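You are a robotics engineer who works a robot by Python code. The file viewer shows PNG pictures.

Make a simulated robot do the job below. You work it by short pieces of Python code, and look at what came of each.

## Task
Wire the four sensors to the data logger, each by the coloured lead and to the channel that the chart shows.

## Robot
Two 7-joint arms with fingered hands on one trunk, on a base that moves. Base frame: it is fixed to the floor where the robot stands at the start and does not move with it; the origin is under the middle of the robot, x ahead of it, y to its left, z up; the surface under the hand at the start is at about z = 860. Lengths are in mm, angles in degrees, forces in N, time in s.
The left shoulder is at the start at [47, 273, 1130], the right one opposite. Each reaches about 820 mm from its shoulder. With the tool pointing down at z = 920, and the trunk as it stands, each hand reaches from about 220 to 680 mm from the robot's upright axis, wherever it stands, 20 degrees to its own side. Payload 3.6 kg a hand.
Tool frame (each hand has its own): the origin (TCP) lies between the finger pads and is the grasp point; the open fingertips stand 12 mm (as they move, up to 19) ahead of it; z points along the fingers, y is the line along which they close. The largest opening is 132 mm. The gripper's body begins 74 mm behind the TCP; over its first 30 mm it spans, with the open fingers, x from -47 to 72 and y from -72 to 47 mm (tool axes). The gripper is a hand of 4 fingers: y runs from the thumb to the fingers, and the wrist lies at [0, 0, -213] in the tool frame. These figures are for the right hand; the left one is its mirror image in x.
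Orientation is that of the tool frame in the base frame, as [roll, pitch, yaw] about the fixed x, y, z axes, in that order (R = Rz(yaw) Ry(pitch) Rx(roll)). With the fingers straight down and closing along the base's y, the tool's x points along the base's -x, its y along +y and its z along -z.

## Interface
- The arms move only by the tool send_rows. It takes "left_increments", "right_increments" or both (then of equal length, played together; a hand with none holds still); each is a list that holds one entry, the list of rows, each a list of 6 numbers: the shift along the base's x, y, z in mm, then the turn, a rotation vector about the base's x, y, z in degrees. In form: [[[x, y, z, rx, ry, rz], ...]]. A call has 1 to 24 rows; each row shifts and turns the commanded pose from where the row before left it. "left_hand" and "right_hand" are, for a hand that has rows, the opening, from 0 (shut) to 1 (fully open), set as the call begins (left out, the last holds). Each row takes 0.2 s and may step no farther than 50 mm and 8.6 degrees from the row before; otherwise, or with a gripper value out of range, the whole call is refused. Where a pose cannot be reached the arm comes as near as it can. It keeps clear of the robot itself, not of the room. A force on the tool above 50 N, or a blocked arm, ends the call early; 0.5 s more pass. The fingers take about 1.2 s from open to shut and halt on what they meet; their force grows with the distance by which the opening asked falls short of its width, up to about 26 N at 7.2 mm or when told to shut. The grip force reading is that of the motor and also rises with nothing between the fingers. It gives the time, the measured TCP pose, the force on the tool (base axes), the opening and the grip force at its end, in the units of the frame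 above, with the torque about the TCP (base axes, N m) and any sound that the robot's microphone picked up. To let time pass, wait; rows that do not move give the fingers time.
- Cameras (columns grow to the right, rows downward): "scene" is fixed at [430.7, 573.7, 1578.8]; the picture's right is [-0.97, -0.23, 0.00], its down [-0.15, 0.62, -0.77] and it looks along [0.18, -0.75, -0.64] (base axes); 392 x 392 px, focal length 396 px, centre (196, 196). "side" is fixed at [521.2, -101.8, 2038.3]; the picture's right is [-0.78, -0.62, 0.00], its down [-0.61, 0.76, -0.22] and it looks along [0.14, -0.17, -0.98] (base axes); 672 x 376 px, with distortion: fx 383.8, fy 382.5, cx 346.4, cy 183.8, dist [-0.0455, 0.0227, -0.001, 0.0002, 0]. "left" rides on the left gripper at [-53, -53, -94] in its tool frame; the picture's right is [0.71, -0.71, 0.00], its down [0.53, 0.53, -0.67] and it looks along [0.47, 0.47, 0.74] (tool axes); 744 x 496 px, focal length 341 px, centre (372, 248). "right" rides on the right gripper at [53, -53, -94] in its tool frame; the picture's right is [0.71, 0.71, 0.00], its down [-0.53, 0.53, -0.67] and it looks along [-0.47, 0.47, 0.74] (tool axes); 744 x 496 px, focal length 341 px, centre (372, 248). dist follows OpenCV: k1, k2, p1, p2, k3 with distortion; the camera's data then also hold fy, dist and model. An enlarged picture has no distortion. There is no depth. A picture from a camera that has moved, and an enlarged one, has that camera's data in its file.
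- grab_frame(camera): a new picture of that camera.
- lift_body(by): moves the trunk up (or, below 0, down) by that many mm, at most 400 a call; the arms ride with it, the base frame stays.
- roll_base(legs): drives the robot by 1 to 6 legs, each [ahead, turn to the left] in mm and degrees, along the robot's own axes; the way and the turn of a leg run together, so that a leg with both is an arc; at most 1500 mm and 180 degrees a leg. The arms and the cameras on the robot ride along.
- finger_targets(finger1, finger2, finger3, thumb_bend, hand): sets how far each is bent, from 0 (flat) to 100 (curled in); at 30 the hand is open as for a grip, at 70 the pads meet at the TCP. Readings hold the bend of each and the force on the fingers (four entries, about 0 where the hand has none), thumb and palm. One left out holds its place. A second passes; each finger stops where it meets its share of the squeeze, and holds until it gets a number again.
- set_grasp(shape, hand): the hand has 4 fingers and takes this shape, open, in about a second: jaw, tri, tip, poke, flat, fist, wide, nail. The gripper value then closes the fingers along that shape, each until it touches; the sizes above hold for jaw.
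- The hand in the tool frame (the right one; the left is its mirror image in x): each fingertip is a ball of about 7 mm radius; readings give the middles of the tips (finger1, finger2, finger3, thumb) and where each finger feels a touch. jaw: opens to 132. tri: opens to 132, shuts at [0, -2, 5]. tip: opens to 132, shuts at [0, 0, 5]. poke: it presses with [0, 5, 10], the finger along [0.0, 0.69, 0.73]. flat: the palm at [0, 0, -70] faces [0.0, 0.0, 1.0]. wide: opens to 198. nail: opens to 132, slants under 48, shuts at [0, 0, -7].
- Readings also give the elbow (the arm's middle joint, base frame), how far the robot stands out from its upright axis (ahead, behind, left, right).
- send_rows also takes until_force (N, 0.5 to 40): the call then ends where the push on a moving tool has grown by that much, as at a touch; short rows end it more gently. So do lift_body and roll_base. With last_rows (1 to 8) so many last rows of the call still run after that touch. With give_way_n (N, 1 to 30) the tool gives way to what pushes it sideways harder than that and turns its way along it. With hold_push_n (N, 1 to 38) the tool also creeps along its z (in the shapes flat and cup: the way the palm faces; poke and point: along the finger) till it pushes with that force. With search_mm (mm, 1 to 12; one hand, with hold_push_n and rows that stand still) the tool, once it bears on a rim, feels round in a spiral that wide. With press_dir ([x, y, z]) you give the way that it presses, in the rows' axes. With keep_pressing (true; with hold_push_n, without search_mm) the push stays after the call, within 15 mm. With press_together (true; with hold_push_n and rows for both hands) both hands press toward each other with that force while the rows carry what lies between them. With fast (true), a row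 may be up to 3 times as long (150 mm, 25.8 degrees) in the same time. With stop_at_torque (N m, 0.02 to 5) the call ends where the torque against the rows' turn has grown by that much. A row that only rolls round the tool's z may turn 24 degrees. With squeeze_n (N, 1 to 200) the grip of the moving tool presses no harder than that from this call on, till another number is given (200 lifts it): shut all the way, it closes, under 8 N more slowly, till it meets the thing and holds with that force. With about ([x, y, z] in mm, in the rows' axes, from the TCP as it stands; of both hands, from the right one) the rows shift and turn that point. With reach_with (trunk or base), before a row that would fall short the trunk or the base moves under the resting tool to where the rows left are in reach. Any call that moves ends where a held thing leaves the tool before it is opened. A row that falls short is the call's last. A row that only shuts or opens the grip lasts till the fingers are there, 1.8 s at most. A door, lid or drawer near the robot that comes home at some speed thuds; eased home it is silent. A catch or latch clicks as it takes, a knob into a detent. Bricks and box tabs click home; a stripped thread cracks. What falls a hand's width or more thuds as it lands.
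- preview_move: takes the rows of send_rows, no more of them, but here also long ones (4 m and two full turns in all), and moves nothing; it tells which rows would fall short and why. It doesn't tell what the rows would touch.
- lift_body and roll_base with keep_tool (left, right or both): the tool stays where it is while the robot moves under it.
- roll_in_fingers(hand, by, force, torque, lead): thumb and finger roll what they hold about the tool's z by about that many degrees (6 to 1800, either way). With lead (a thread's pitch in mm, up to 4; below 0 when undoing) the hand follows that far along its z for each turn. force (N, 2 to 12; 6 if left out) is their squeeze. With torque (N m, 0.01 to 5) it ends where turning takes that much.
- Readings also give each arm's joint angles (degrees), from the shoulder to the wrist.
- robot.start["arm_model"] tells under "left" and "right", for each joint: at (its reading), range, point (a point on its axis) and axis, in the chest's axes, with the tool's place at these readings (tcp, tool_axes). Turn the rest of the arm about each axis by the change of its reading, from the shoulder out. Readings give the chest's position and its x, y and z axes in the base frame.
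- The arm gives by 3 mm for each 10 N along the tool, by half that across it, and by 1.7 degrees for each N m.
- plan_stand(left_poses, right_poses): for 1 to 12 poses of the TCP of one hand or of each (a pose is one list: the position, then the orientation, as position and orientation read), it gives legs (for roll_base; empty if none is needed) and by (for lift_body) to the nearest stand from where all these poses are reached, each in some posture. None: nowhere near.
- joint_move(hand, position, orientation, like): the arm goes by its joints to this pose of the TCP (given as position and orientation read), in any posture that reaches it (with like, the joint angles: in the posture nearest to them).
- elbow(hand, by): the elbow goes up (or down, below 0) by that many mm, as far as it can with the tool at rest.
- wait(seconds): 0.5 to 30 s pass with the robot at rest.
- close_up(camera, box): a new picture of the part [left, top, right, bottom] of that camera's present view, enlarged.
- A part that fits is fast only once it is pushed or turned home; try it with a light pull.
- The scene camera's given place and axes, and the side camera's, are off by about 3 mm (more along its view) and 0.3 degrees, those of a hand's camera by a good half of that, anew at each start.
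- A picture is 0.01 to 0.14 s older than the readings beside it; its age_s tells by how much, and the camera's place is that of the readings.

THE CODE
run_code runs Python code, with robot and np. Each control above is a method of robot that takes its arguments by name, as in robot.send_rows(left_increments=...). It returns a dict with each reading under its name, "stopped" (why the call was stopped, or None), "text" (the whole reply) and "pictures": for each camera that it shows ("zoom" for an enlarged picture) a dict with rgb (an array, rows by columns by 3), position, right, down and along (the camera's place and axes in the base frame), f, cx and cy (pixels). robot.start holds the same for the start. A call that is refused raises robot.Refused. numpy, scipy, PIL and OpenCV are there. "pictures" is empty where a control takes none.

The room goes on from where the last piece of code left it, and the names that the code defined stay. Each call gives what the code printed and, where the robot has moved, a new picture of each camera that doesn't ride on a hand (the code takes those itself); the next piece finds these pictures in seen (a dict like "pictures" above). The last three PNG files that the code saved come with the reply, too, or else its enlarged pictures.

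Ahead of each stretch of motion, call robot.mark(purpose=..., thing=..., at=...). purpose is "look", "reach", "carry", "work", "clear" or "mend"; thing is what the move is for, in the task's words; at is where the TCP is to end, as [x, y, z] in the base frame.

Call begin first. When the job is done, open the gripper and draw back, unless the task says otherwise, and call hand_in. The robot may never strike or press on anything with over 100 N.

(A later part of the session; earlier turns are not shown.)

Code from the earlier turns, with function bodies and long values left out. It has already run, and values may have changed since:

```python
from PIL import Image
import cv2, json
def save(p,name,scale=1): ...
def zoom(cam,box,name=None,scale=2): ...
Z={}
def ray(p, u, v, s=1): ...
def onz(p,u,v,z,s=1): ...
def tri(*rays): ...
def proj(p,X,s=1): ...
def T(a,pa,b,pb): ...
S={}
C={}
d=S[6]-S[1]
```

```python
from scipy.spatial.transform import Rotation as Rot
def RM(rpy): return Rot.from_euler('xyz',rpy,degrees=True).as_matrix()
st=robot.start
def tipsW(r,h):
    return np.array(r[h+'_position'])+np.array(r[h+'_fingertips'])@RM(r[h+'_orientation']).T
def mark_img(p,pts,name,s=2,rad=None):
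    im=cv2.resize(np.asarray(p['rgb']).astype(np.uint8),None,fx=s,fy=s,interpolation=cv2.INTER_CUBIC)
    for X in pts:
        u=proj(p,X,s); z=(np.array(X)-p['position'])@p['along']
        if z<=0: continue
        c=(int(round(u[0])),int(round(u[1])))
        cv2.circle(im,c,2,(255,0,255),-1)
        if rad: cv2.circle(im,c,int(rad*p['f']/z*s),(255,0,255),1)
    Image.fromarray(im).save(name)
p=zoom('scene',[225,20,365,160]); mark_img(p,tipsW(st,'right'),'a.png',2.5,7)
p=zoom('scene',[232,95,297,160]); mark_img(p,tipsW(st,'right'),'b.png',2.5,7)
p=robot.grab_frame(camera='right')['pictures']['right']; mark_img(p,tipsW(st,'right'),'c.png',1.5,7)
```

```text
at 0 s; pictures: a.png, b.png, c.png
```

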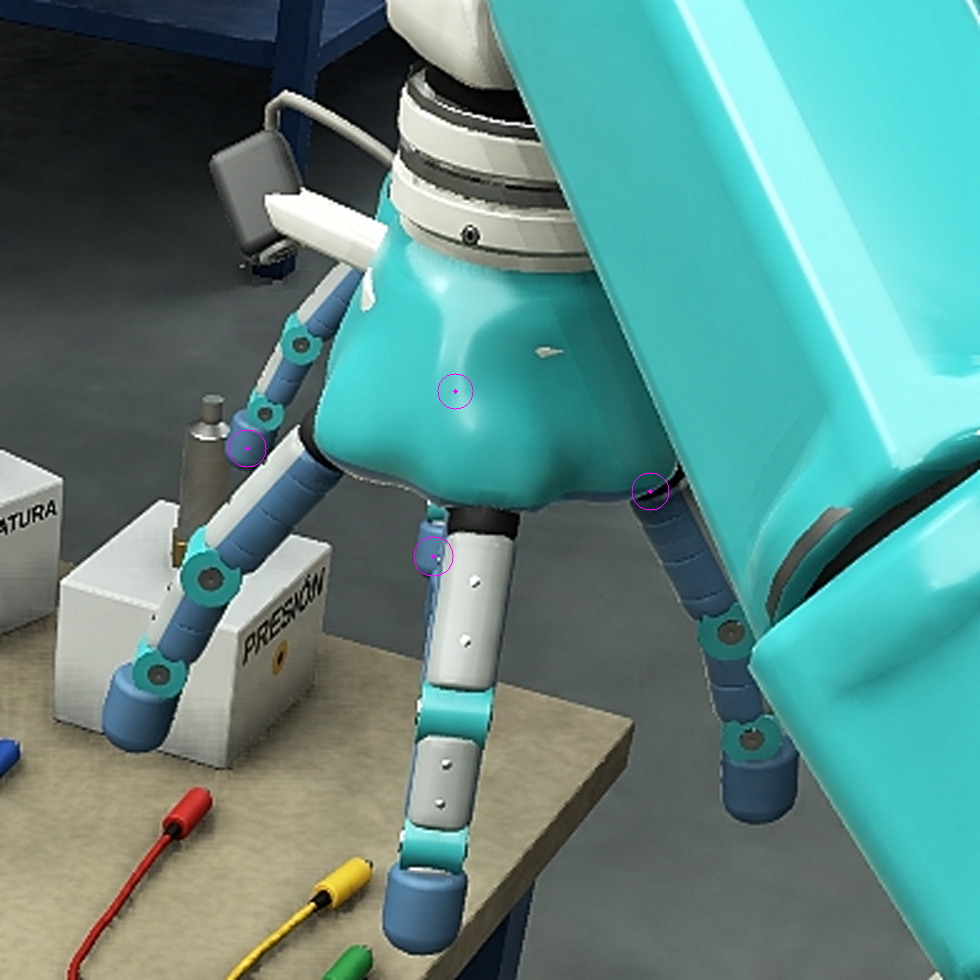

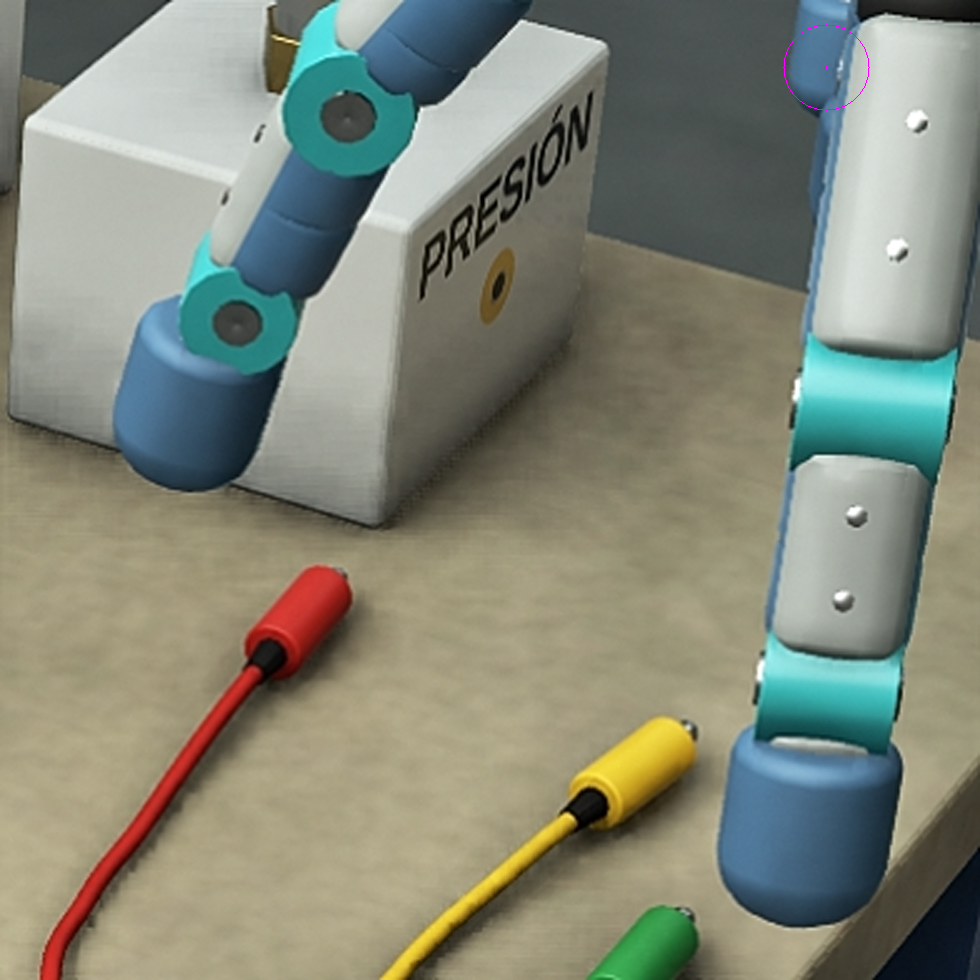

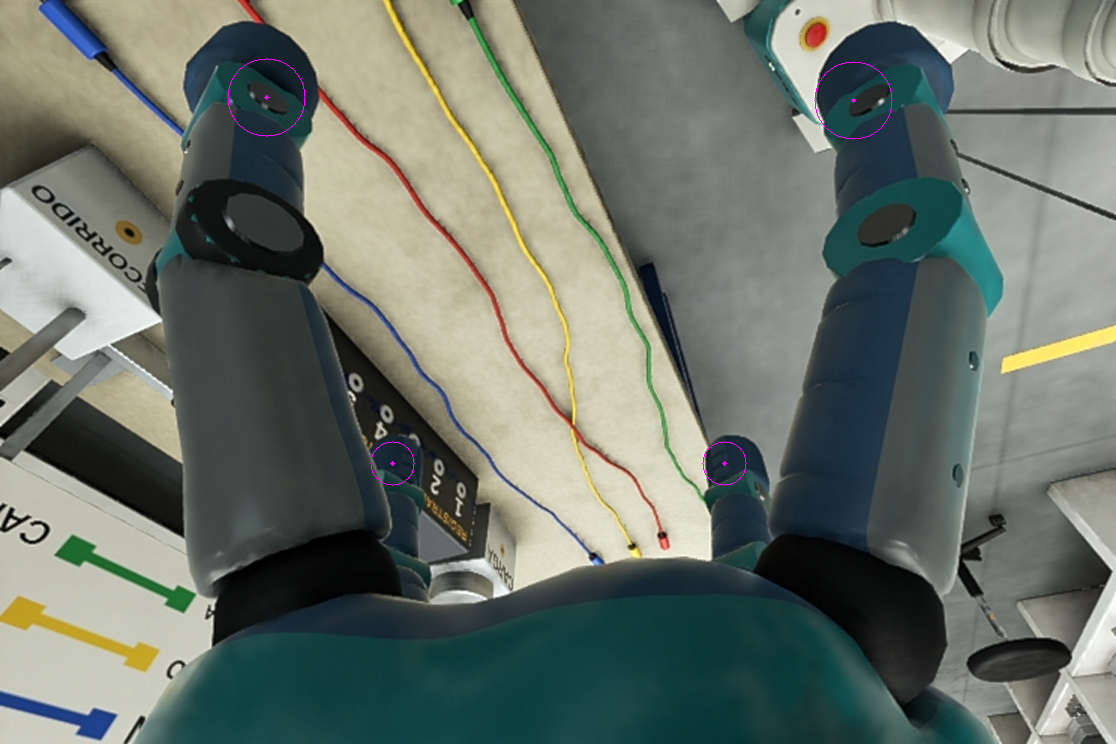

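```python
p=zoom('scene',[225,20,365,160]); mark_img(p,tipsW(st,'left'),'a.png',2.5,7); Z['hand']=p
p=zoom('scene',[232,70,297,135]); mark_img(p,tipsW(st,'left'),'b.png',2.5,7); Z['hand2']=p
p=zoom('side',[420,140,530,230]); mark_img(p,tipsW(st,'right'),'c.png',2,7); Z['hand3']=p
print(tipsW(st,'left'))
```

```text
[[ 489.8   -37.59 1233.7 ]
 [ 416.9    35.01 1233.63]
 [ 345.    -38.09 1233.6 ]
 [ 417.7  -110.89 1233.47]]
at 0 s; pictures: a.png, b.png, c.png
```

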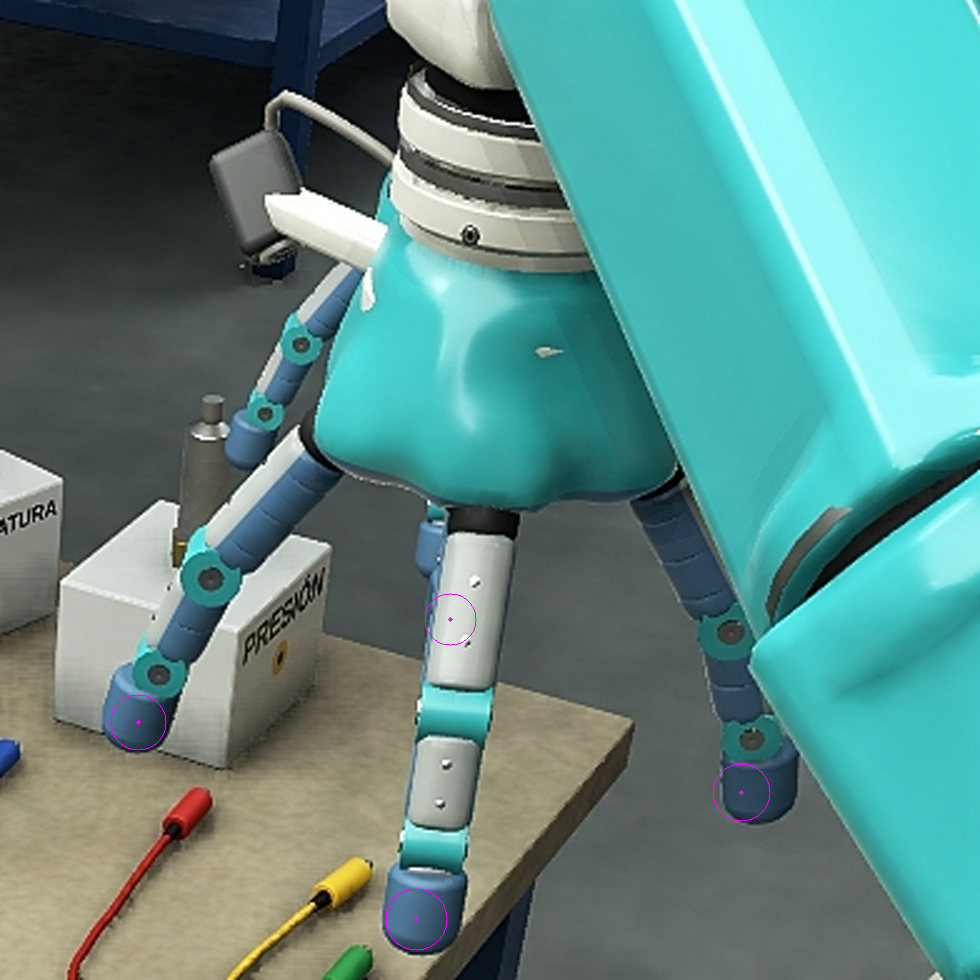

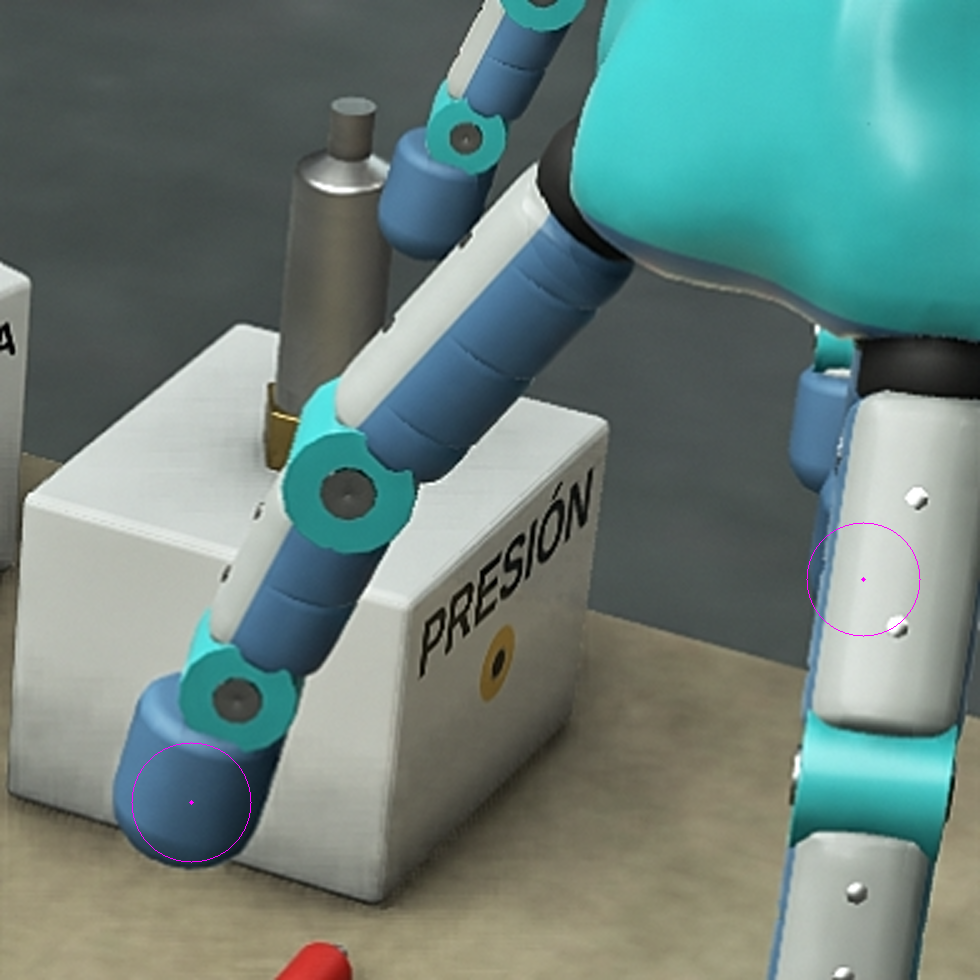

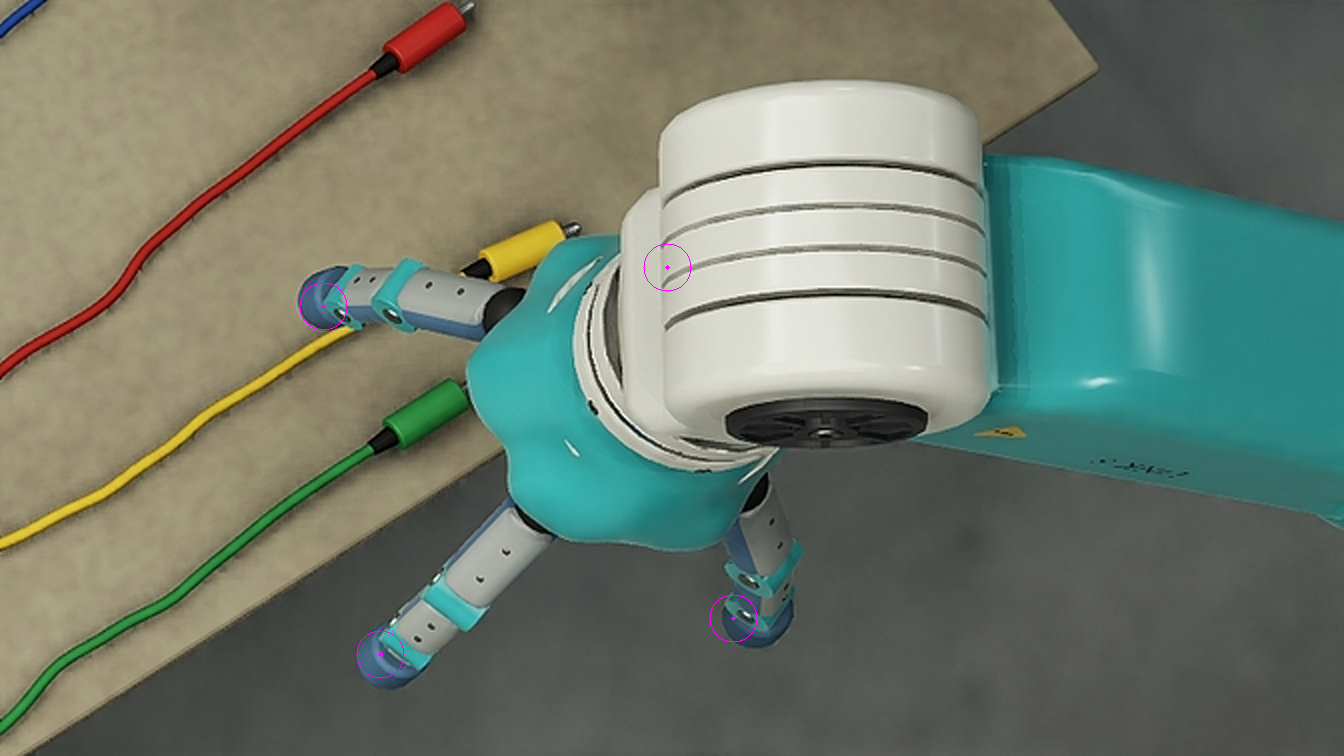

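```python
def onplane(p,u,v,P0,n,s=1):
    o,d=ray(p,u,v,s); n=np.array(n,float); return o+d*((np.array(P0)-o)@n)/(d@n)
Lp=np.array(st['left_position']); LR=RM(st['left_orientation'])
for n,uv,off in [('mid',(348,493),9),('dist',(237,699),8),('base',(588,200),0),('tipL',(115,795),0),('tipR',(268,795),0)]:
    X=onplane(Z['hand2'],*uv,Lp+[0,off,0],[0,1,0],2.5); print(n,(X-Lp)@LR)
for n,uv,off in [('mid',(731,632),9),('dist',(752,739),8),('base',(655,478),0),('tipL',(722,790),0),('tipR',(798,790),0)]:
    X=onplane(Z['hand'],*uv,Lp+[0,off,0],[0,1,0],2.5); print(n,(X-Lp)@LR)
sd=robot.start['pictures']['side']
p=zoom('side',[130,0,550,350])
for uv in [(239,385),(418,735),(1067,323),(853,38)]:
    print(onz(p,*uv,855.5,2))
# plug outline
def seg(p,col,s=1):
    hsv=cv2.cvtColor(np.asarray(p['rgb']).astype(np.uint8),cv2.COLOR_RGB2HSV).astype(int)
    H,Sa,V=hsv[...,0],hsv[...,1],hsv[...,2]
    if col=='red': m=((H<8)|(H>170))&(Sa>130)&(V>50)
    if col=='blue': m=(H>102)&(H<122)&(Sa>150)&(V>50)
    if col=='green': m=(H>52)&(H<78)&(Sa>110)&(V>40)
    if col=='yellow': m=(H>18)&(H<32)&(Sa>150)&(V>90)
    return m.astype(np.uint8)
def rectify(p,c,head,z,half=40,res=0.1):
    a=np.radians(head); ex=np.array([np.cos(a),np.sin(a),0]); ey=np.array([np.sin(a),-np.cos(a),0])
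    n=int(2*half/res); g=(np.arange(n)+.5)*res-half
    P=np.array([c[0],c[1],z])[None,None]+g[None,:,None]*ex+g[:,None,None]*ey
    v=P-p['position']; zz=v@p['along']
    u=p['f']*(v@p['right'])/zz+p['cx']-.5; w=p.get('fy',p['f'])*(v@p['down'])/zz+p['cy']-.5
    return cv2.remap(np.asarray(p['rgb']).astype(np.uint8),u.astype(np.float32),w.astype(np.float32),cv2.INTER_CUBIC)
def zoomat(cam,X,half=32):
    p0=robot.start['pictures'][cam] if cam in('side','scene') else robot.grab_frame(camera=cam)['pictures'][cam]
    u=proj(p0,X); h,w=p0['rgb'].shape[:2]; hw=half*w/h
    l=min(max(u[0]-hw,0),w-2*hw); t=min(max(u[1]-half,0),h-2*half)
    return zoom(cam,[float(l),float(t),float(l+2*hw),float(t+2*half)])
p=zoomat('side',[728,108,862])
im=rectify(p,[728,107.5],60.2,862.3)
for k in range(0,800,50):
    cv2.line(im,(k,0),(k,12),(0,0,0),1); cv2.line(im,(0,k),(12,k),(0,0,0),1)
Image.fromarray(im).save('a.png')
```

```text
mid [-57.64   9.07 -40.13]
dist [-67.63   8.02 -13.33]
base [-36.38   0.13 -72.  ]
tipL [-81.31  -0.01   5.01]
tipR [-63.8   -0.     2.71]
mid [ 60.22   9.07 -40.8 ]
dist [ 70.55   8.02 -14.11]
base [ 37.55   0.12 -71.4 ]
tipL [67.8  -0.01  4.56]
tipR [84.78 -0.    2.2 ]
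[1222.18   94.67  855.5 ]
[677.41 289.45 855.5 ]
[ 303.69 -762.6   855.5 ]
[ 850.6  -960.28  855.5 ]
at 0 s; pictures: a.png
```

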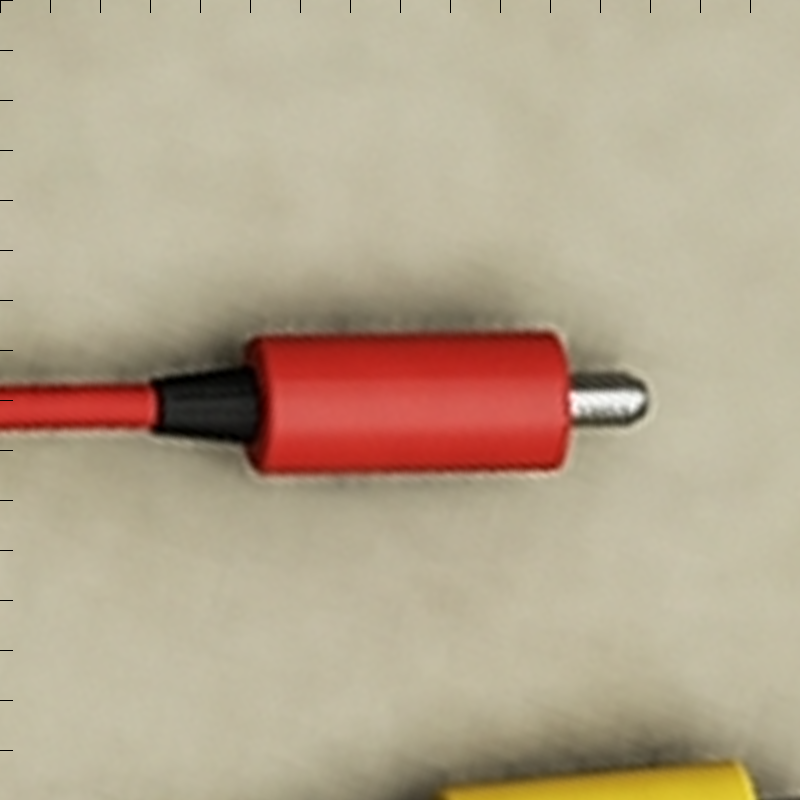

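```python
TH=-20.3
UU=np.array([np.cos(np.radians(TH)),np.sin(np.radians(TH)),0]); VV=np.array([-UU[1],UU[0],0])
def tf(X): X=np.array(X,float); return np.array([X@UU,X@VV,X[2]])
def bf(u,v,z): return u*UU+v*VV+np.array([0,0,z])
def hd(a): a=np.radians(a); return np.array([np.cos(a),np.sin(a),0.])
def find_plug(p,col,c,head,z=862.3,half=36,res=0.1,ret=False):
    c=np.array([c[0],c[1],z],float)
    for it in range(3):
        im=rectify(p,c,head,z,half,res)
        m=seg({'rgb':im},col)
        m=cv2.morphologyEx(m,cv2.MORPH_CLOSE,cv2.getStructuringElement(cv2.MORPH_ELLIPSE,(25,25)))
        m=cv2.morphologyEx(m,cv2.MORPH_OPEN,cv2.getStructuringElement(cv2.MORPH_ELLIPSE,(75,75)))
        n,lab,stt,cen=cv2.connectedComponentsWithStats(m)
        k=1+np.argmin(np.linalg.norm(cen[1:]-half/res,axis=1))
        ys,xs=np.nonzero(lab==k); x=(xs+.5)*res-half; y=(ys+.5)*res-half
        mx,my=x.mean(),y.mean()
        # heading from the middle of the barrel's two long edges
        cols=[(xx,y[xs==xx].mean(),(xs==xx).sum()*res) for xx in np.unique(xs)[::3] if abs((xx+.5)*res-half-mx)<9]
        cols=np.array(cols); sl=np.polyfit((cols[:,0]+.5)*res,cols[:,1],1)[0]
        c=c+mx*hd(head)+my*hd(head-90); head=head-np.degrees(np.arctan(sl))
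    out=(c,head,np.median(cols[:,2]),x.max()-x.min())
    return (out,im) if ret else out
guess={'blueL':('blue',(833,83),72),'yellowL':('yellow',(776,102),65),'redL':('red',(728,107),60),'greenL':('green',(680,219),70),
'blueR':('blue',(616,-638),-106),'redR':('red',(516,-613),-106),'yellowR':('yellow',(439,-566),-114),'greenR':('green',(429,-491),-110)}
P0={}; ims=[]
for k,(col,c,h) in guess.items():
    p=zoomat('side',[c[0],c[1],862])
    o,im=find_plug(p,col,c,h,ret=True); P0[k]=o; ims.append(cv2.resize(im,(300,300),interpolation=cv2.INTER_AREA))
    print(k,o[0],'head %.1f w %.2f l %.2f'%o[1:],'table',tf(o[0]))
Image.fromarray(np.vstack([np.hstack(ims[:4]),np.hstack(ims[4:])])).save('a.png')
for k,v in S.items(): print(k,tf(v))
save(zoom('scene',[180,180,392,392]),'b.png',2)
save(zoom('side',[330,186,672,376]),'c.png',1.5)
```

```text
Traceback (most recent call last):
  File "code11", line 29, in <module>
    o,im=find_plug(p,col,c,h,ret=True); P0[k]=o; ims.append(cv2.resize(im,(300,300),interpolation=cv2.INTER_AREA))
         ~~~~~~~~~^^^^^^^^^^^^^^^^^^^^
  File "code11", line 15, in find_plug
    k=1+np.argmin(np.linalg.norm(cen[1:]-half/res,axis=1))
        ~~~~~~~~~^^^^^^^^^^^^^^^^^^^^^^^^^^^^^^^^^^^^^^^^^
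ValueError: attempt to get argmin of an empty sequence
at 0 s; pictures: 026_zoom.png
```

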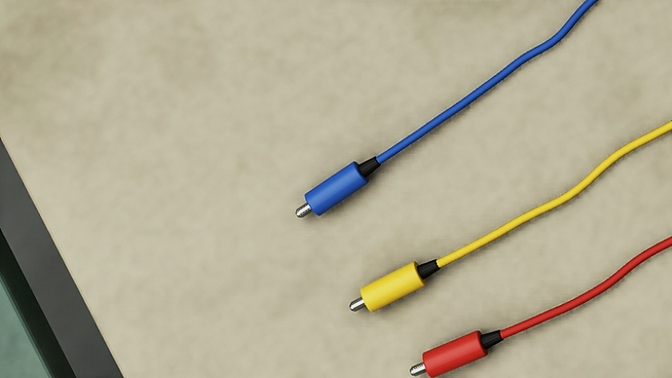

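```python
def chroma(im,col):
    f=np.asarray(im).astype(np.float32); R,G,B=f[...,0],f[...,1],f[...,2]; s=R+G+B+30
    return {'blue':(B-R)/s,'red':(R-G)/s,'green':(G-R)/s,'yellow':((R+G)/2-B)/s}[col]
THR={'blue':0.09,'red':0.19,'green':0.10,'yellow':0.19}
def seg(p,col,s=1): return (chroma(p['rgb'],col)>THR[col]).astype(np.uint8)
P0={}; ims=[]
for k,(col,c,h) in guess.items():
    p=zoomat('side',[c[0],c[1],862])
    try:
        o,im=find_plug(p,col,c,h,ret=True)
    except Exception as e:
        print(k,e); ims.append(cv2.resize(rectify(p,c,h,862.3,36),(300,300))); continue
    P0[k]=o; ims.append(cv2.resize(im,(300,300),interpolation=cv2.INTER_AREA))
    print(k,o[0],'head %.1f w %.2f l %.2f'%o[1:],'table',tf(o[0]))
Image.fromarray(np.vstack([np.hstack(ims[:4]),np.hstack(ims[4:])])).save('a.png')
for k,v in S.items(): print(k,tf(v))
save(zoom('scene',[180,180,392,392]),'b.png',2)
save(zoom('side',[330,186,672,376]),'c.png',1.5)
```

```text
blueL [833.21  84.46 862.3 ] head 73.4 w 14.20 l 32.00 table [752.16 368.28 862.3 ]
yellowL [776.4  103.27 862.3 ] head 65.7 w 14.40 l 31.80 table [692.35 366.22 862.3 ]
redL [728.8  108.46 862.3 ] head 61.1 w 13.90 l 31.70 table [645.9  354.57 862.3 ]
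greenL [681.6  220.46 862.3 ] head 70.4 w 14.00 l 32.20 table [562.79 443.24 862.3 ]
blueR [ 617.16 -638.43  862.3 ] head -106.8 w 14.30 l 33.50 table [ 800.32 -384.66  862.3 ]
redR [ 517.15 -612.73  862.3 ] head -105.9 w 14.20 l 33.10 table [ 697.61 -395.26  862.3 ]
yellowR [ 438.86 -565.03  862.3 ] head -112.2 w 14.90 l 34.10 table [ 607.63 -377.68  862.3 ]
greenR [ 403.47 -516.39  862.3 ] head -211.8 w 41.55 l 67.90 table [ 557.57 -344.34  862.3 ]
1 [811.17  93.84 894.52]
2 [810.99  47.49 894.33]
3 [810.35   1.4  894.75]
4 [810.13 -44.73 894.38]
5 [809.76 -90.84 894.42]
6 [ 809.31 -137.05  895.04]
car [833.97 231.38 893.89]
rec [ 861.34 -279.38  895.22]
tem [ 874.94 -498.87  895.49]
tem2 [ 875.22 -499.32  894.61]
pre [ 704.61 -503.11  896.74]
at 0 s; pictures: a.png, b.png, c.png
```

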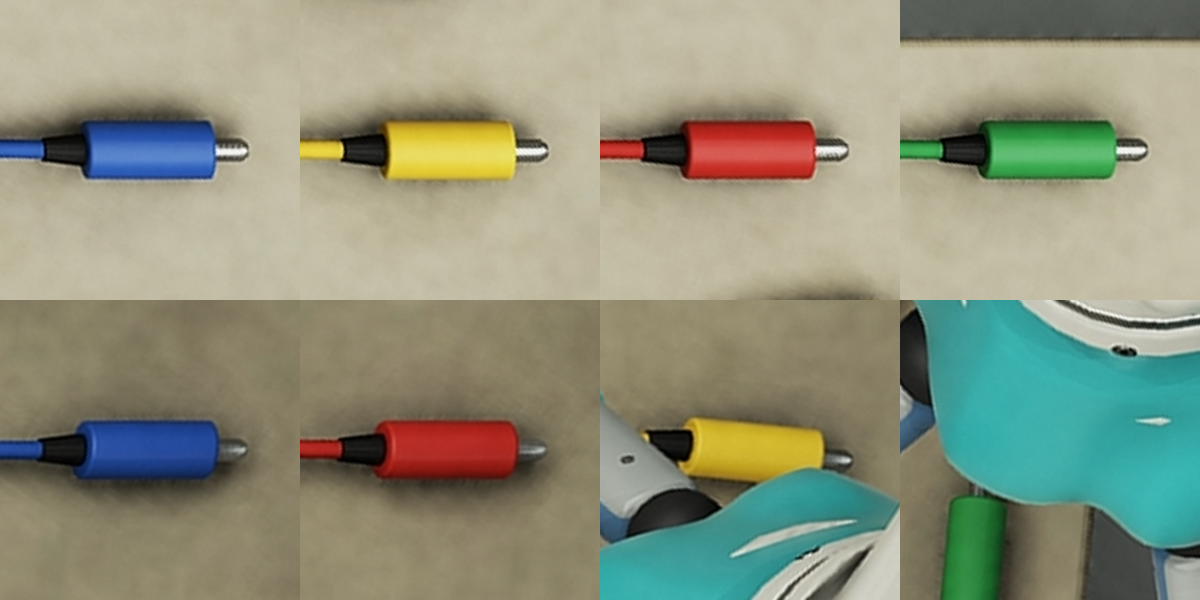

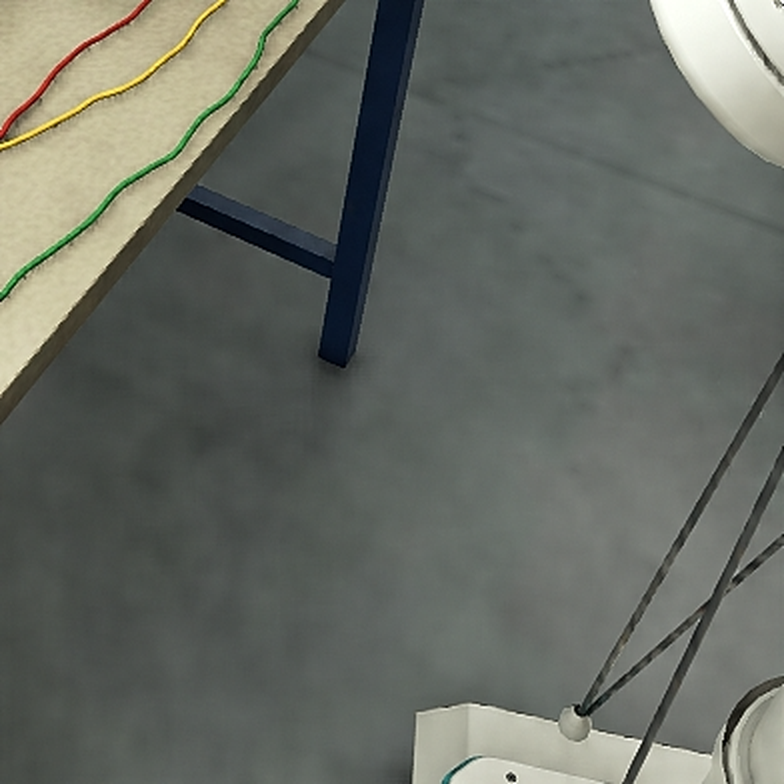

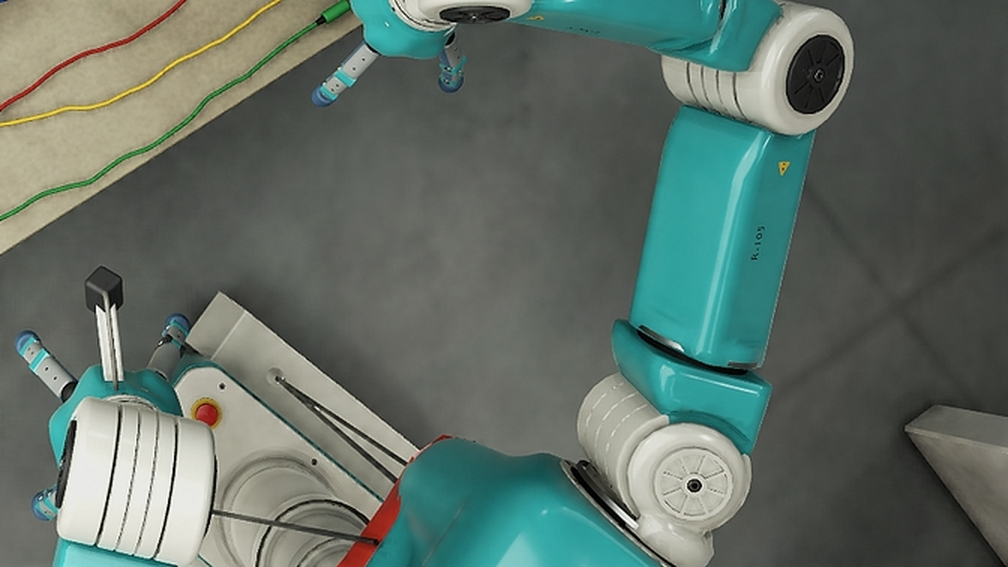

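```python
from scipy.optimize import least_squares
AM=robot.start['arm_model']
def fk(h,q,chest):
    m=AM[h]; R=np.eye(3); t=np.zeros(3); pts=[]
    for i in range(7):
        a=np.array(m['axis'][i],float); a/=np.linalg.norm(a); p=np.array(m['point'][i],float)
        pts.append(R@p+t)
        Ri=Rot.from_rotvec(a*np.radians(q[i]-m['at'][i])).as_matrix()
        t=R@(p-Ri@p)+t; R=R@Ri
    P=R@np.array(m['tcp'])+t; Rt=R@np.array(m['tool_axes']).T
    cp,cR=chest
    return cp+cR@P, cR@Rt, [cp+cR@x for x in pts]
def chest_of(r): return np.array(r['chest position']),np.array(r['chest axes']).T
ch0=chest_of(st)
for h in('left','right'):
    P,R,pts=fk(h,st[h+'_joint angles'],ch0); print(h,P,st[h+'_position'],Rot.from_matrix(R).as_euler('xyz',degrees=True),pts[3],pts[5],pts[1])
def ik(h,P,R,chest,q0,w=0.02,elb_z=None):
    lo,hi=np.array(AM[h]['range']).T; q0=np.array(q0,float)
    def f(q):
        p,r,pts=fk(h,q,chest)
        e=[*(p-P),*(np.degrees(Rot.from_matrix(r@R.T).as_rotvec())*3),*((q-q0)*w)]
        if elb_z is not None: e.append((pts[3][2]-elb_z)*0.2)
        return np.array(e)
    s=least_squares(f,np.clip(q0,lo+1,hi-1),bounds=(lo,hi))
    return s.x,np.linalg.norm(s.fun[:6])
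# grip frame: F (front) and the tool frame
def toolR(h,head,tilt=0,roll=0,pitch=0):
    # plug axis along 'head' (pitch up), hand leaning back by tilt, and to the left by roll
    f=hd(head); up=np.array([0,0,1.]); l=np.cross(up,f)
    t=np.radians(tilt)
    z=f*np.sin(t)-up*np.cos(t); F=f*np.cos(t)+up*np.sin(t)
    Rr=Rot.from_rotvec(-l*np.radians(pitch)).as_matrix()@Rot.from_rotvec(-f*np.radians(roll)).as_matrix()
    z=Rr@z; F=Rr@F
    Ft=np.array([1 if h=='left' else -1,1,0])/np.sqrt(2); zt=np.array([0,0,1.])
    return np.column_stack([F,np.cross(z,F),z])@np.column_stack([Ft,np.cross(zt,Ft),zt]).T
def chest_at(x,y,head,dz=0):
    Rz=Rot.from_euler('z',head,degrees=True).as_matrix()
    return np.array([x,y,0])+Rz@(ch0[0]-[-2.3,-0.2,0])+[0,0,dz], Rz@ch0[1]
HS={1:-20.8,2:-20.8,4:-20.8,6:-20.8,'car':-29.6,'rec':-21.4,'tem':-37,'pre':-19.5}
def poses(h):
    out=[]
    if h=='left':
        for k in('blueL','yellowL','redL','greenL'):
            c,a=P0[k][:2]; out.append((k,c-hd(a)*24+[0,0,11],toolR(h,a,5)))
        ks=(6,4,1,'car')
    else:
        for k,(col,c,a) in list(guess.items())[4:]:
            out.append((k,np.array([*c,862])-hd(a)*24+[0,0,11],toolR(h,a,5)))
        ks=(2,'rec','pre','tem')
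    for k in ks: out.append((k,S[k]-hd(HS[k])*40+[0,0,11],toolR(h,HS[k],5,45 if k=='tem' else 0)))
    return out
for dz in (0,100):
  ch=chest_at(295,-125,-23,dz); print('dz',dz)
  for h in('left','right'):
    for k,P,R in poses(h):
        q,e=ik(h,P,R,ch,[70,60,-50,80,110,-85,-30],w=0.01,elb_z=1090+dz*.6)
        pts=fk(h,q,ch)[2]
        print(h,k,np.round(q),round(e,1),'elbow',np.round(tf(pts[3])))
```

```text
left [ 416.54  -36.97 1240.53] [417.3, -37.7, 1238.4] [-179.92    0.05  179.95] [ 279.38  179.22 1317.74] [ 416.33  -36.65 1453.39] [  47.14  272.99 1129.5 ]
right [ 421.35 -403.   1150.85] [422.5, -403.5, 1149.4] [179.99   0.01 179.93] [ 196.9  -529.36 1231.49] [ 421.31 -403.05 1363.71] [  51.56 -275.31 1119.58]
dz 0
left blueL [ 54.  77. -50. 114.  84. -93.  99.] 0.0 elbow [ 549.  529. 1090.]
left yellowL [ 43.  83. -40. 128.  84. -93.  98.] 0.0 elbow [ 509.  550. 1090.]
left redL [ 35.  85. -33. 139.  84. -94. 100.] 0.0 elbow [ 487.  558. 1090.]
left greenL [ 138.  136. -147.  144.   77.  -90.   84.] 4.3 elbow [ 320.  562. 1105.]
left 6 [ 91.   3. -64.  65.  75. -96.  35.] 0.0 elbow [ 676.  142. 1090.]
left 4 [ 86.  20. -66.  87.  79. -96.  39.] 0.0 elbow [ 699.  239. 1090.]
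left 1 [ 79.  44. -64. 108.  82. -95.  35.] 0.0 elbow [ 678.  373. 1090.]
left car [ 67.  65. -55. 110.  84. -92.   6.] 0.0 elbow [ 612.  477. 1090.]
right blueR [ 69.  63. -62.  97.  83. -93.  86.] 0.0 elbow [ 571. -525. 1090.]
right redR [ 56.  76. -52. 122.  83. -93.  96.] 0.0 elbow [ 504. -572. 1090.]
right yellowR [ 47.  81. -45. 140.  84. -94. 115.] 0.0 elbow [ 469. -588. 1090.]
right greenR [ 61.  69. -59. 144.  87. -97. 129.] 15.5 elbow [ 539. -550. 1080.]
right 2 [ 90.   7. -65.  72.  77. -95.  33.] 0.0 elbow [ 666. -227. 1090.]
right rec [ 73.  55. -59.  97.  82. -93.   8.] 0.0 elbow [ 605. -488. 1090.]
right pre [ 11.  88.  -3. 116.  88. -91. -19.] 0.0 elbow [ 378. -610. 1090.]
right tem [  75.   54.  -72.   77.   55. -115.   -1.] 0.0 elbow [ 612. -480. 1090.]
dz 100
left blueL [ 48.  72. -59. 109.  74. -82.  99.] 0.0 elbow [ 552.  521. 1150.]
left yellowL [ 38.  77. -53. 123.  70. -83.  98.] 0.0 elbow [ 512.  543. 1150.]
left redL [ 32.  80. -50. 134.  66. -83. 101.] 0.0 elbow [ 491.  552. 1150.]
left greenL [-23.  80.   1. 138.  63. -83.  90.] 0.0 elbow [ 342.  575. 1150.]
left 6 [ 85.   0. -75.  61.  74. -84.  34.] 0.0 elbow [ 669.  139. 1150.]
left 4 [ 81.  18. -77.  84.  74. -84.  39.] 0.0 elbow [ 693.  237. 1150.]
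left 1 [ 73.  42. -74. 105.  73. -84.  35.] 0.0 elbow [ 673.  371. 1150.]
left car [ 60.  61. -63. 107.  74. -81.   6.] 0.0 elbow [ 608.  474. 1150.]
right blueR [ 63.  59. -69.  93.  76. -81.  85.] 0.0 elbow [ 574. -516. 1150.]
right redR [ 50.  71. -63. 117.  71. -82.  96.] 0.0 elbow [ 507. -566. 1150.]
right yellowR [ 43.  76. -61. 135.  66. -84. 115.] 0.0 elbow [ 473. -582. 1150.]
right greenR [ 57.  67. -80. 143.  62. -85. 132.] 0.0 elbow [ 534. -549. 1150.]
right 2 [ 84.   5. -76.  69.  75. -83.  33.] 0.0 elbow [ 659. -224. 1150.]
right rec [ 67.  52. -67.  94.  75. -82.   8.] 0.0 elbow [ 602. -484. 1150.]
right pre [  9.  82. -15. 114.  77. -81. -19.] 0.0 elbow [ 377. -606. 1150.]
right tem [  70.   48.  -80.   69.   54. -103.    4.] 0.0 elbow [ 618. -462. 1150.]
at 0 s; pictures: none, as the robot has not moved
```

```python
def rpy(R): return [float(x) for x in Rot.from_matrix(R).as_euler('xyz',degrees=True)]
for dist,head,dz in [(270,-24,0),(280,-24,60)]:
  x,y,_=hd(head)*dist+[-2.3,0,0]
  ch=chest_at(x,y,head,dz); print('stand',dist,head,dz,tf([x,y,0]))
  for h in('left','right'):
    for k,P,R in poses(h):
        q,e=ik(h,P,R,ch,[70,60,-50,80,110,-85,-30],w=0.01,elb_z=1110+dz*.6)
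        pts=fk(h,q,ch)[2]
        print(' ',h,k,np.round(q),round(e,1),'elbow',np.round(tf(pts[3])))
r=robot.plan_stand(left_poses=[[*map(float,P),*rpy(R)] for k,P,R in poses('left')],right_poses=[[*map(float,P),*rpy(R)] for k,P,R in poses('right')])
print(r['text'])
p=robot.start['pictures']['side']
for z in (0,400,800): print('white thing',onz(p,637,331,z))
```

```text
stand 270 -24 0 [267.28 -18.22   0.  ]
  left blueL [ 65.  75. -62. 102.  86. -89.  93.] 0.0 elbow [ 529.  505. 1110.]
  left yellowL [ 55.  82. -54. 118.  86. -89.  93.] 0.0 elbow [ 489.  531. 1110.]
  left redL [ 48.  86. -48. 129.  85. -89.  95.] 0.0 elbow [ 466.  543. 1110.]
  left greenL [ 134.  122. -147.  137.   81.  -78.   87.] 5.7 elbow [ 325.  563. 1160.]
  left 6 [ 96.   2. -69.  50.  81. -90.  24.] 0.0 elbow [ 624.  123. 1110.]
  left 4 [ 90.  21. -71.  76.  83. -90.  30.] 0.0 elbow [ 651.  227. 1110.]
  left 1 [ 83.  45. -69.  96.  85. -90.  26.] 0.0 elbow [ 635.  359. 1110.]
  left car [ 74.  63. -63.  98.  86. -88.  -1.] 0.0 elbow [ 581.  454. 1110.]
  right blueR [ 79.  56. -73.  80.  87. -88.  78.] 0.0 elbow [ 549. -492. 1110.]
  right redR [ 70.  70. -66. 109.  85. -89.  91.] 0.0 elbow [ 485. -553. 1110.]
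  right yellowR [ 63.  77. -61. 129.  85. -90. 111.] 0.0 elbow [ 450. -575. 1110.]
  right greenR [ 71.  69. -69. 137.  85. -90. 125.] 0.0 elbow [ 494. -547. 1110.]
  right 2 [ 96.   2. -69.  51.  82. -90.  20.] 0.0 elbow [ 601. -199. 1110.]
  right rec [ 81.  48. -67.  79.  85. -88.  -0.] 0.0 elbow [ 574. -455. 1110.]
  right pre [ 41.  87. -34. 107.  90. -87. -20.] 0.0 elbow [ 375. -604. 1110.]
  right tem [  85.   42.  -86.   53.   62. -103.   -8.] 0.0 elbow [ 590. -423. 1110.]
stand 280 -24 60 [277.26 -18.87   0.  ]
  left blueL [ 60.  73. -66. 102.  81. -82.  95.] 0.0 elbow [ 536.  506. 1146.]
  left yellowL [ 50.  80. -58. 118.  78. -82.  95.] 0.0 elbow [ 497.  531. 1146.]
  left redL [ 43.  83. -54. 129.  76. -83.  97.] 0.0 elbow [ 475.  543. 1146.]
  left greenL [-17.  88.   3. 134.  74. -83.  90.] 0.0 elbow [ 340.  574. 1146.]
  left 6 [ 92.   2. -76.  53.  82. -83.  27.] 0.0 elbow [ 634.  127. 1146.]
  left 4 [ 87.  21. -77.  77.  81. -84.  32.] 0.0 elbow [ 660.  229. 1146.]
  left 1 [ 79.  44. -74.  98.  80. -83.  28.] 0.0 elbow [ 643.  360. 1146.]
  left car [ 69.  62. -67. 100.  82. -81.   1.] 0.0 elbow [ 587.  458. 1146.]
  right blueR [ 75.  54. -77.  81.  84. -81.  80.] 0.0 elbow [ 557. -494. 1146.]
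  right redR [ 65.  69. -71. 109.  79. -82.  92.] 0.0 elbow [ 494. -554. 1146.]
  right yellowR [ 59.  75. -68. 129.  76. -84. 112.] 0.0 elbow [ 460. -575. 1146.]
  right greenR [ 68.  66. -78. 137.  74. -84. 127.] 0.0 elbow [ 506. -544. 1146.]
  right 2 [ 92.   1. -76.  54.  83. -83.  22.] 0.0 elbow [ 610. -203. 1146.]
  right rec [ 77.  48. -72.  81.  83. -81.   2.] 0.0 elbow [ 580. -461. 1146.]
  right pre [ 33.  85. -35. 108.  84. -81. -19.] 0.0 elbow [ 377. -607. 1146.]
  right tem [ 82.  40. -92.  53.  64. -98.  -3.] 0.0 elbow [ 600. -422. 1146.]
legs: [[0.0, -31.0], [437.3, 0.0], [0.0, 16.0]]
by: 200.0
white thing [-836.32 -781.24    0.  ]
white thing [-569.92 -647.91  400.  ]
white thing [-303.51 -514.57  800.  ]
at 0 s; pictures: scene, side
```

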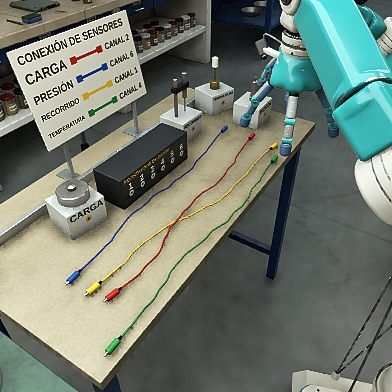

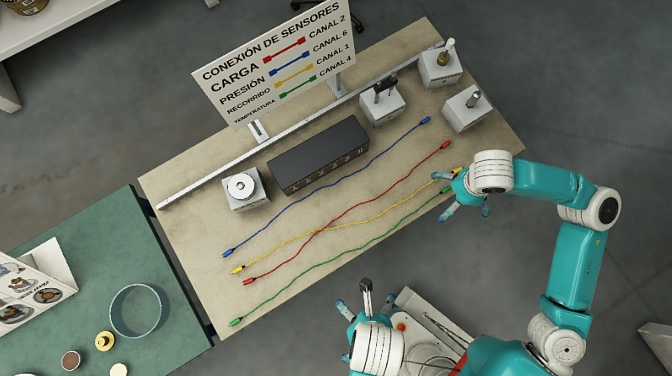

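```python
def rel_test(x,y,head,dz):
    Rz=Rot.from_euler('z',-head,degrees=True).as_matrix()
    out=[]
    for h in('left','right'):
        for k,P,R in poses(h):
            Pp=Rz@(P-[x,y,0])+[-2.3,0,-dz]
            r=robot.plan_stand(**{h+'_poses':[[*map(float,Pp),*rpy(Rz@R)]]})
            if r.get('legs') or r.get('by') or r.get('legs') is None: out.append((h,k,r.get('legs'),r.get('by')))
    return out
for dist,head,dz in [(280,-24,60),(330,-24,100)]:
    x,y,_=hd(head)*dist+[-2.3,0,0]
    print(dist,head,dz,rel_test(x,y,head,dz))
```

```text
280 -24 60 [('left', 6, [[0.0, -45.0], [106.1, 0.0], [0.0, 45.0]], 0.0), ('left', 4, [[75.0, 0.0]], 0.0), ('right', 'blueR', [], -100.0), ('right', 2, [[0.0, 45.0], [106.1, 0.0], [0.0, -45.0]], 0.0), ('right', 'rec', [], -100.0), ('right', 'tem', [[75.0, 0.0]], -100.0)]
330 -24 100 [('left', 6, [[75.0, 0.0]], 0.0), ('right', 2, [[0.0, -90.0], [-75.0, 0.0], [0.0, 90.0]], 0.0), ('right', 'tem', [[75.0, 0.0]], 0.0)]
at 0 s; pictures: scene, side
```

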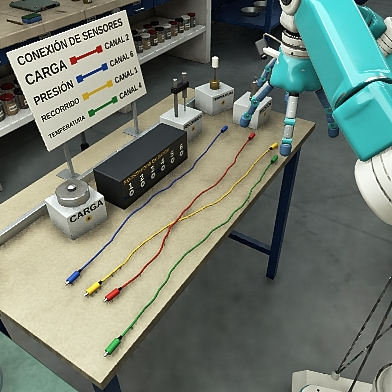

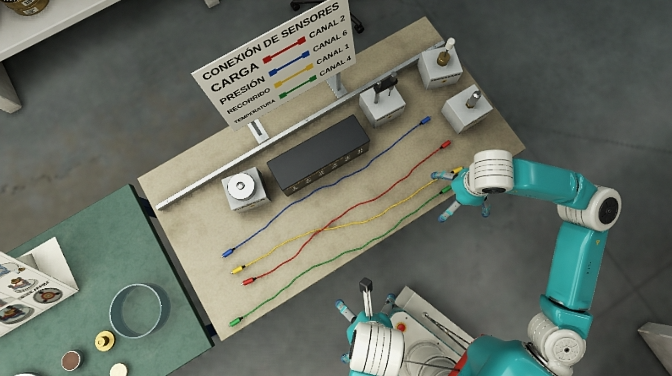

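```python
def row_between(P0_,R0,P1,R1):
    return [float(x) for x in [*(np.array(P1)-P0_),*np.degrees(Rot.from_matrix(R1@R0.T).as_rotvec())]]
def rel_prev(h,keys,x,y,head,dz):
    Rz=Rot.from_euler('z',-head,degrees=True).as_matrix()
    for k,P,R in poses(h):
        if k not in keys: continue
        Pp=Rz@(P-[x,y,0])+[-2.3,0,-dz]
        r=robot.preview_move(**{h+'_increments':[[row_between(np.array(st[h+'_position']),RM(st[h+'_orientation']),Pp,Rz@R)]]})
        print(h,k,Pp,r['text'].replace('\n',' | ')[:700])
for dist,head,dz in [(280,-24,60),(330,-24,100)]:
    x,y,_=hd(head)*dist+[-2.3,0,0]
    print(dist,head,dz)
    rel_prev('left',[6,4],x,y,head,dz); rel_prev('right',[2,'blueR','tem'],x,y,head,dz)
```

```text
280 -24 60
left 6 [496.33 -85.83 846.04] every row is in reach | left fingertips at the last pose, as now bent (base frame): [[447.0, -140.0, 838.0], [550.0, -134.0, 847.0], [544.0, -31.0, 847.0], [442.0, -37.0, 838.0]]
left 4 [491.19   6.34 845.38] every row is in reach | left fingertips at the last pose, as now bent (base frame): [[442.0, -48.0, 837.0], [545.0, -42.0, 846.0], [539.0, 61.0, 846.0], [437.0, 55.0, 837.0]]
right blueR [ 538.7  -307.59  813.  ] right hand would fall short: row 1 (row 1: joint 3, 7 at its end (1 is at the shoulder); short by 201.0 mm and 70.0 degrees; another posture of the arm reaches the last pose; with reach_with the robot looks for a place from which the rows are in reach) | right fingertips at the last pose, as now bent (base frame): [[580.0, -250.0, 805.0], [595.0, -351.0, 814.0], [494.0, -365.0, 814.0], [479.0, -264.0, 805.0]]
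right 2 [486.1   98.42 845.33] right hand would fall short: row 1 (row 1: the arm would meet the other arm; short by 255.0 mm and 18.0 degrees; another posture of the arm reaches the last pose; with reach_with the robot looks for a place from which the rows are in reach) | right fingertips at the last pose, as now bent (base frame): [[431.0, 147.0, 837.0], [533.0, 153.0, 846.0], [539.0, 51.0, 846.0], [437.0, 44.0, 837.0]]
right tem [ 586.14 -431.43  846.49] every row is in reach | right fingertips at the last pose, as now bent (base frame): [[542.0, -391.0, 805.0], [642.0, -408.0, 811.0], [626.0, -478.0, 883.0], [525.0, -462.0, 878.0]]
330 -24 100
left 6 [446.33 -85.83 806.04] every row is in reach | left fingertips at the last pose, as now bent (base frame): [[397.0, -140.0, 798.0], [500.0, -134.0, 807.0], [494.0, -31.0, 807.0], [392.0, -37.0, 798.0]]
left 4 [441.19   6.34 805.38] every row is in reach | left fingertips at the last pose, as now bent (base frame): [[392.0, -48.0, 797.0], [495.0, -42.0, 806.0], [489.0, 61.0, 806.0], [387.0, 55.0, 797.0]]
right blueR [ 488.7  -307.59  773.  ] right hand would fall short: row 1 (row 1: joint 3, 7 at its end (1 is at the shoulder); short by 227.0 mm and 73.0 degrees; another posture of the arm reaches the last pose; with reach_with the robot looks for a place from which the rows are in reach) | right fingertips at the last pose, as now bent (base frame): [[530.0, -250.0, 765.0], [545.0, -351.0, 774.0], [444.0, -365.0, 774.0], [429.0, -264.0, 765.0]]
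right 2 [436.1   98.42 805.33] right hand would fall short: row 1 (row 1: the arm would meet the robot's body; short by 143.0 mm and 9.0 degrees; another posture of the arm reaches the last pose; with reach_with the robot looks for a place from which the rows are in reach) | right fingertips at the last pose, as now bent (base frame): [[381.0, 147.0, 797.0], [483.0, 153.0, 806.0], [489.0, 51.0, 806.0], [387.0, 44.0, 797.0]]
right tem [ 536.14 -431.43  806.49] right hand would fall short: row 1 (row 1: joint 6, 7 at its end (1 is at the shoulder); short by 40.0 mm and 8.0 degrees; another posture of the arm reaches the last pose; with reach_with the robot looks for a place from which the rows are in reach) | right fingertips at the last pose, as now bent (base frame): [[492.0, -391.0, 765.0], [592.0, -408.0, 771.0], [576.0, -478.0, 843.0], [475.0, -462.0, 838.0]]
at 0 s; pictures: scene, side
```

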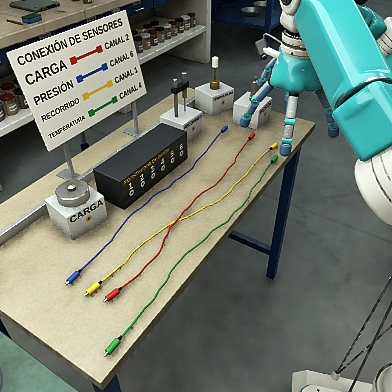

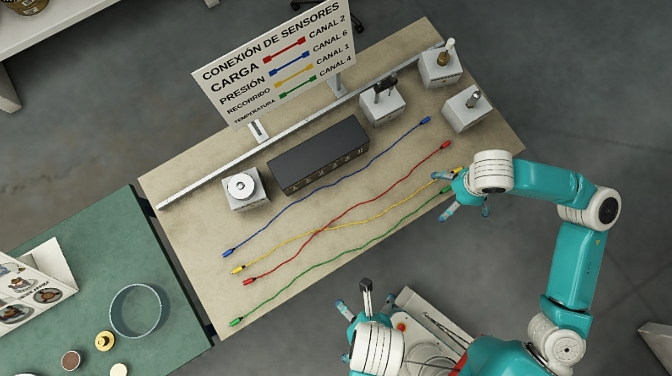

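```python
def seq_prev(h,keys,x,y,head,dz):
    Rz=Rot.from_euler('z',-head,degrees=True).as_matrix()
    D={k:(P,R) for k,P,R in poses(h)}
    P_,R_=np.array(st[h+'_position']),RM(st[h+'_orientation']); rows=[]
    for k in keys:
        P,R=D[k]; Pp=Rz@(P-[x,y,0])+[-2.3,0,-dz]; Rp=Rz@R
        rows.append(row_between(P_,R_,Pp,Rp)); P_,R_=Pp,Rp
    r=robot.preview_move(**{h+'_increments':[rows]})
    print(r['text'].split('\n')[0][:600])
for dist,head,dz in [(290,-24,60),(290,-21,0),(300,-21,60),(310,-18,60)]:
    x,y,_=hd(head)*dist+[-2.3,0,0]
    print(dist,head,dz)
    seq_prev('left',['blueL',6,'yellowL',1,'redL','car','greenL',4],x,y,head,dz)
```

```text
290 -24 60
left hand would fall short: row 6 (row 6: joint 7 at its end (1 is at the shoulder); short by 7.0 mm and 4.0 degrees; another posture of the arm reaches the last pose; with reach_with the robot looks for a place from which the rows are in reach)
290 -21 0
left hand would fall short: row 2, 6 (row 2: the arm would meet the robot's body; short by 14.0 mm and 3.0 degrees; another posture of the arm reaches the last pose; with reach_with the robot looks for a place from which the rows are in reach)
300 -21 60
left hand would fall short: row 2, 6 (row 2: the arm would meet the robot's body; short by 11.0 mm and 2.0 degrees; another posture of the arm reaches the last pose; with reach_with the robot looks for a place from which the rows are in reach)
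310 -18 60
left hand would fall short: row 2 (row 2: the arm would meet the robot's body; short by 45.0 mm and 9.0 degrees; another posture of the arm reaches the last pose; with reach_with the robot looks for a place from which the rows are in reach)
at 0 s; pictures: scene, side
```

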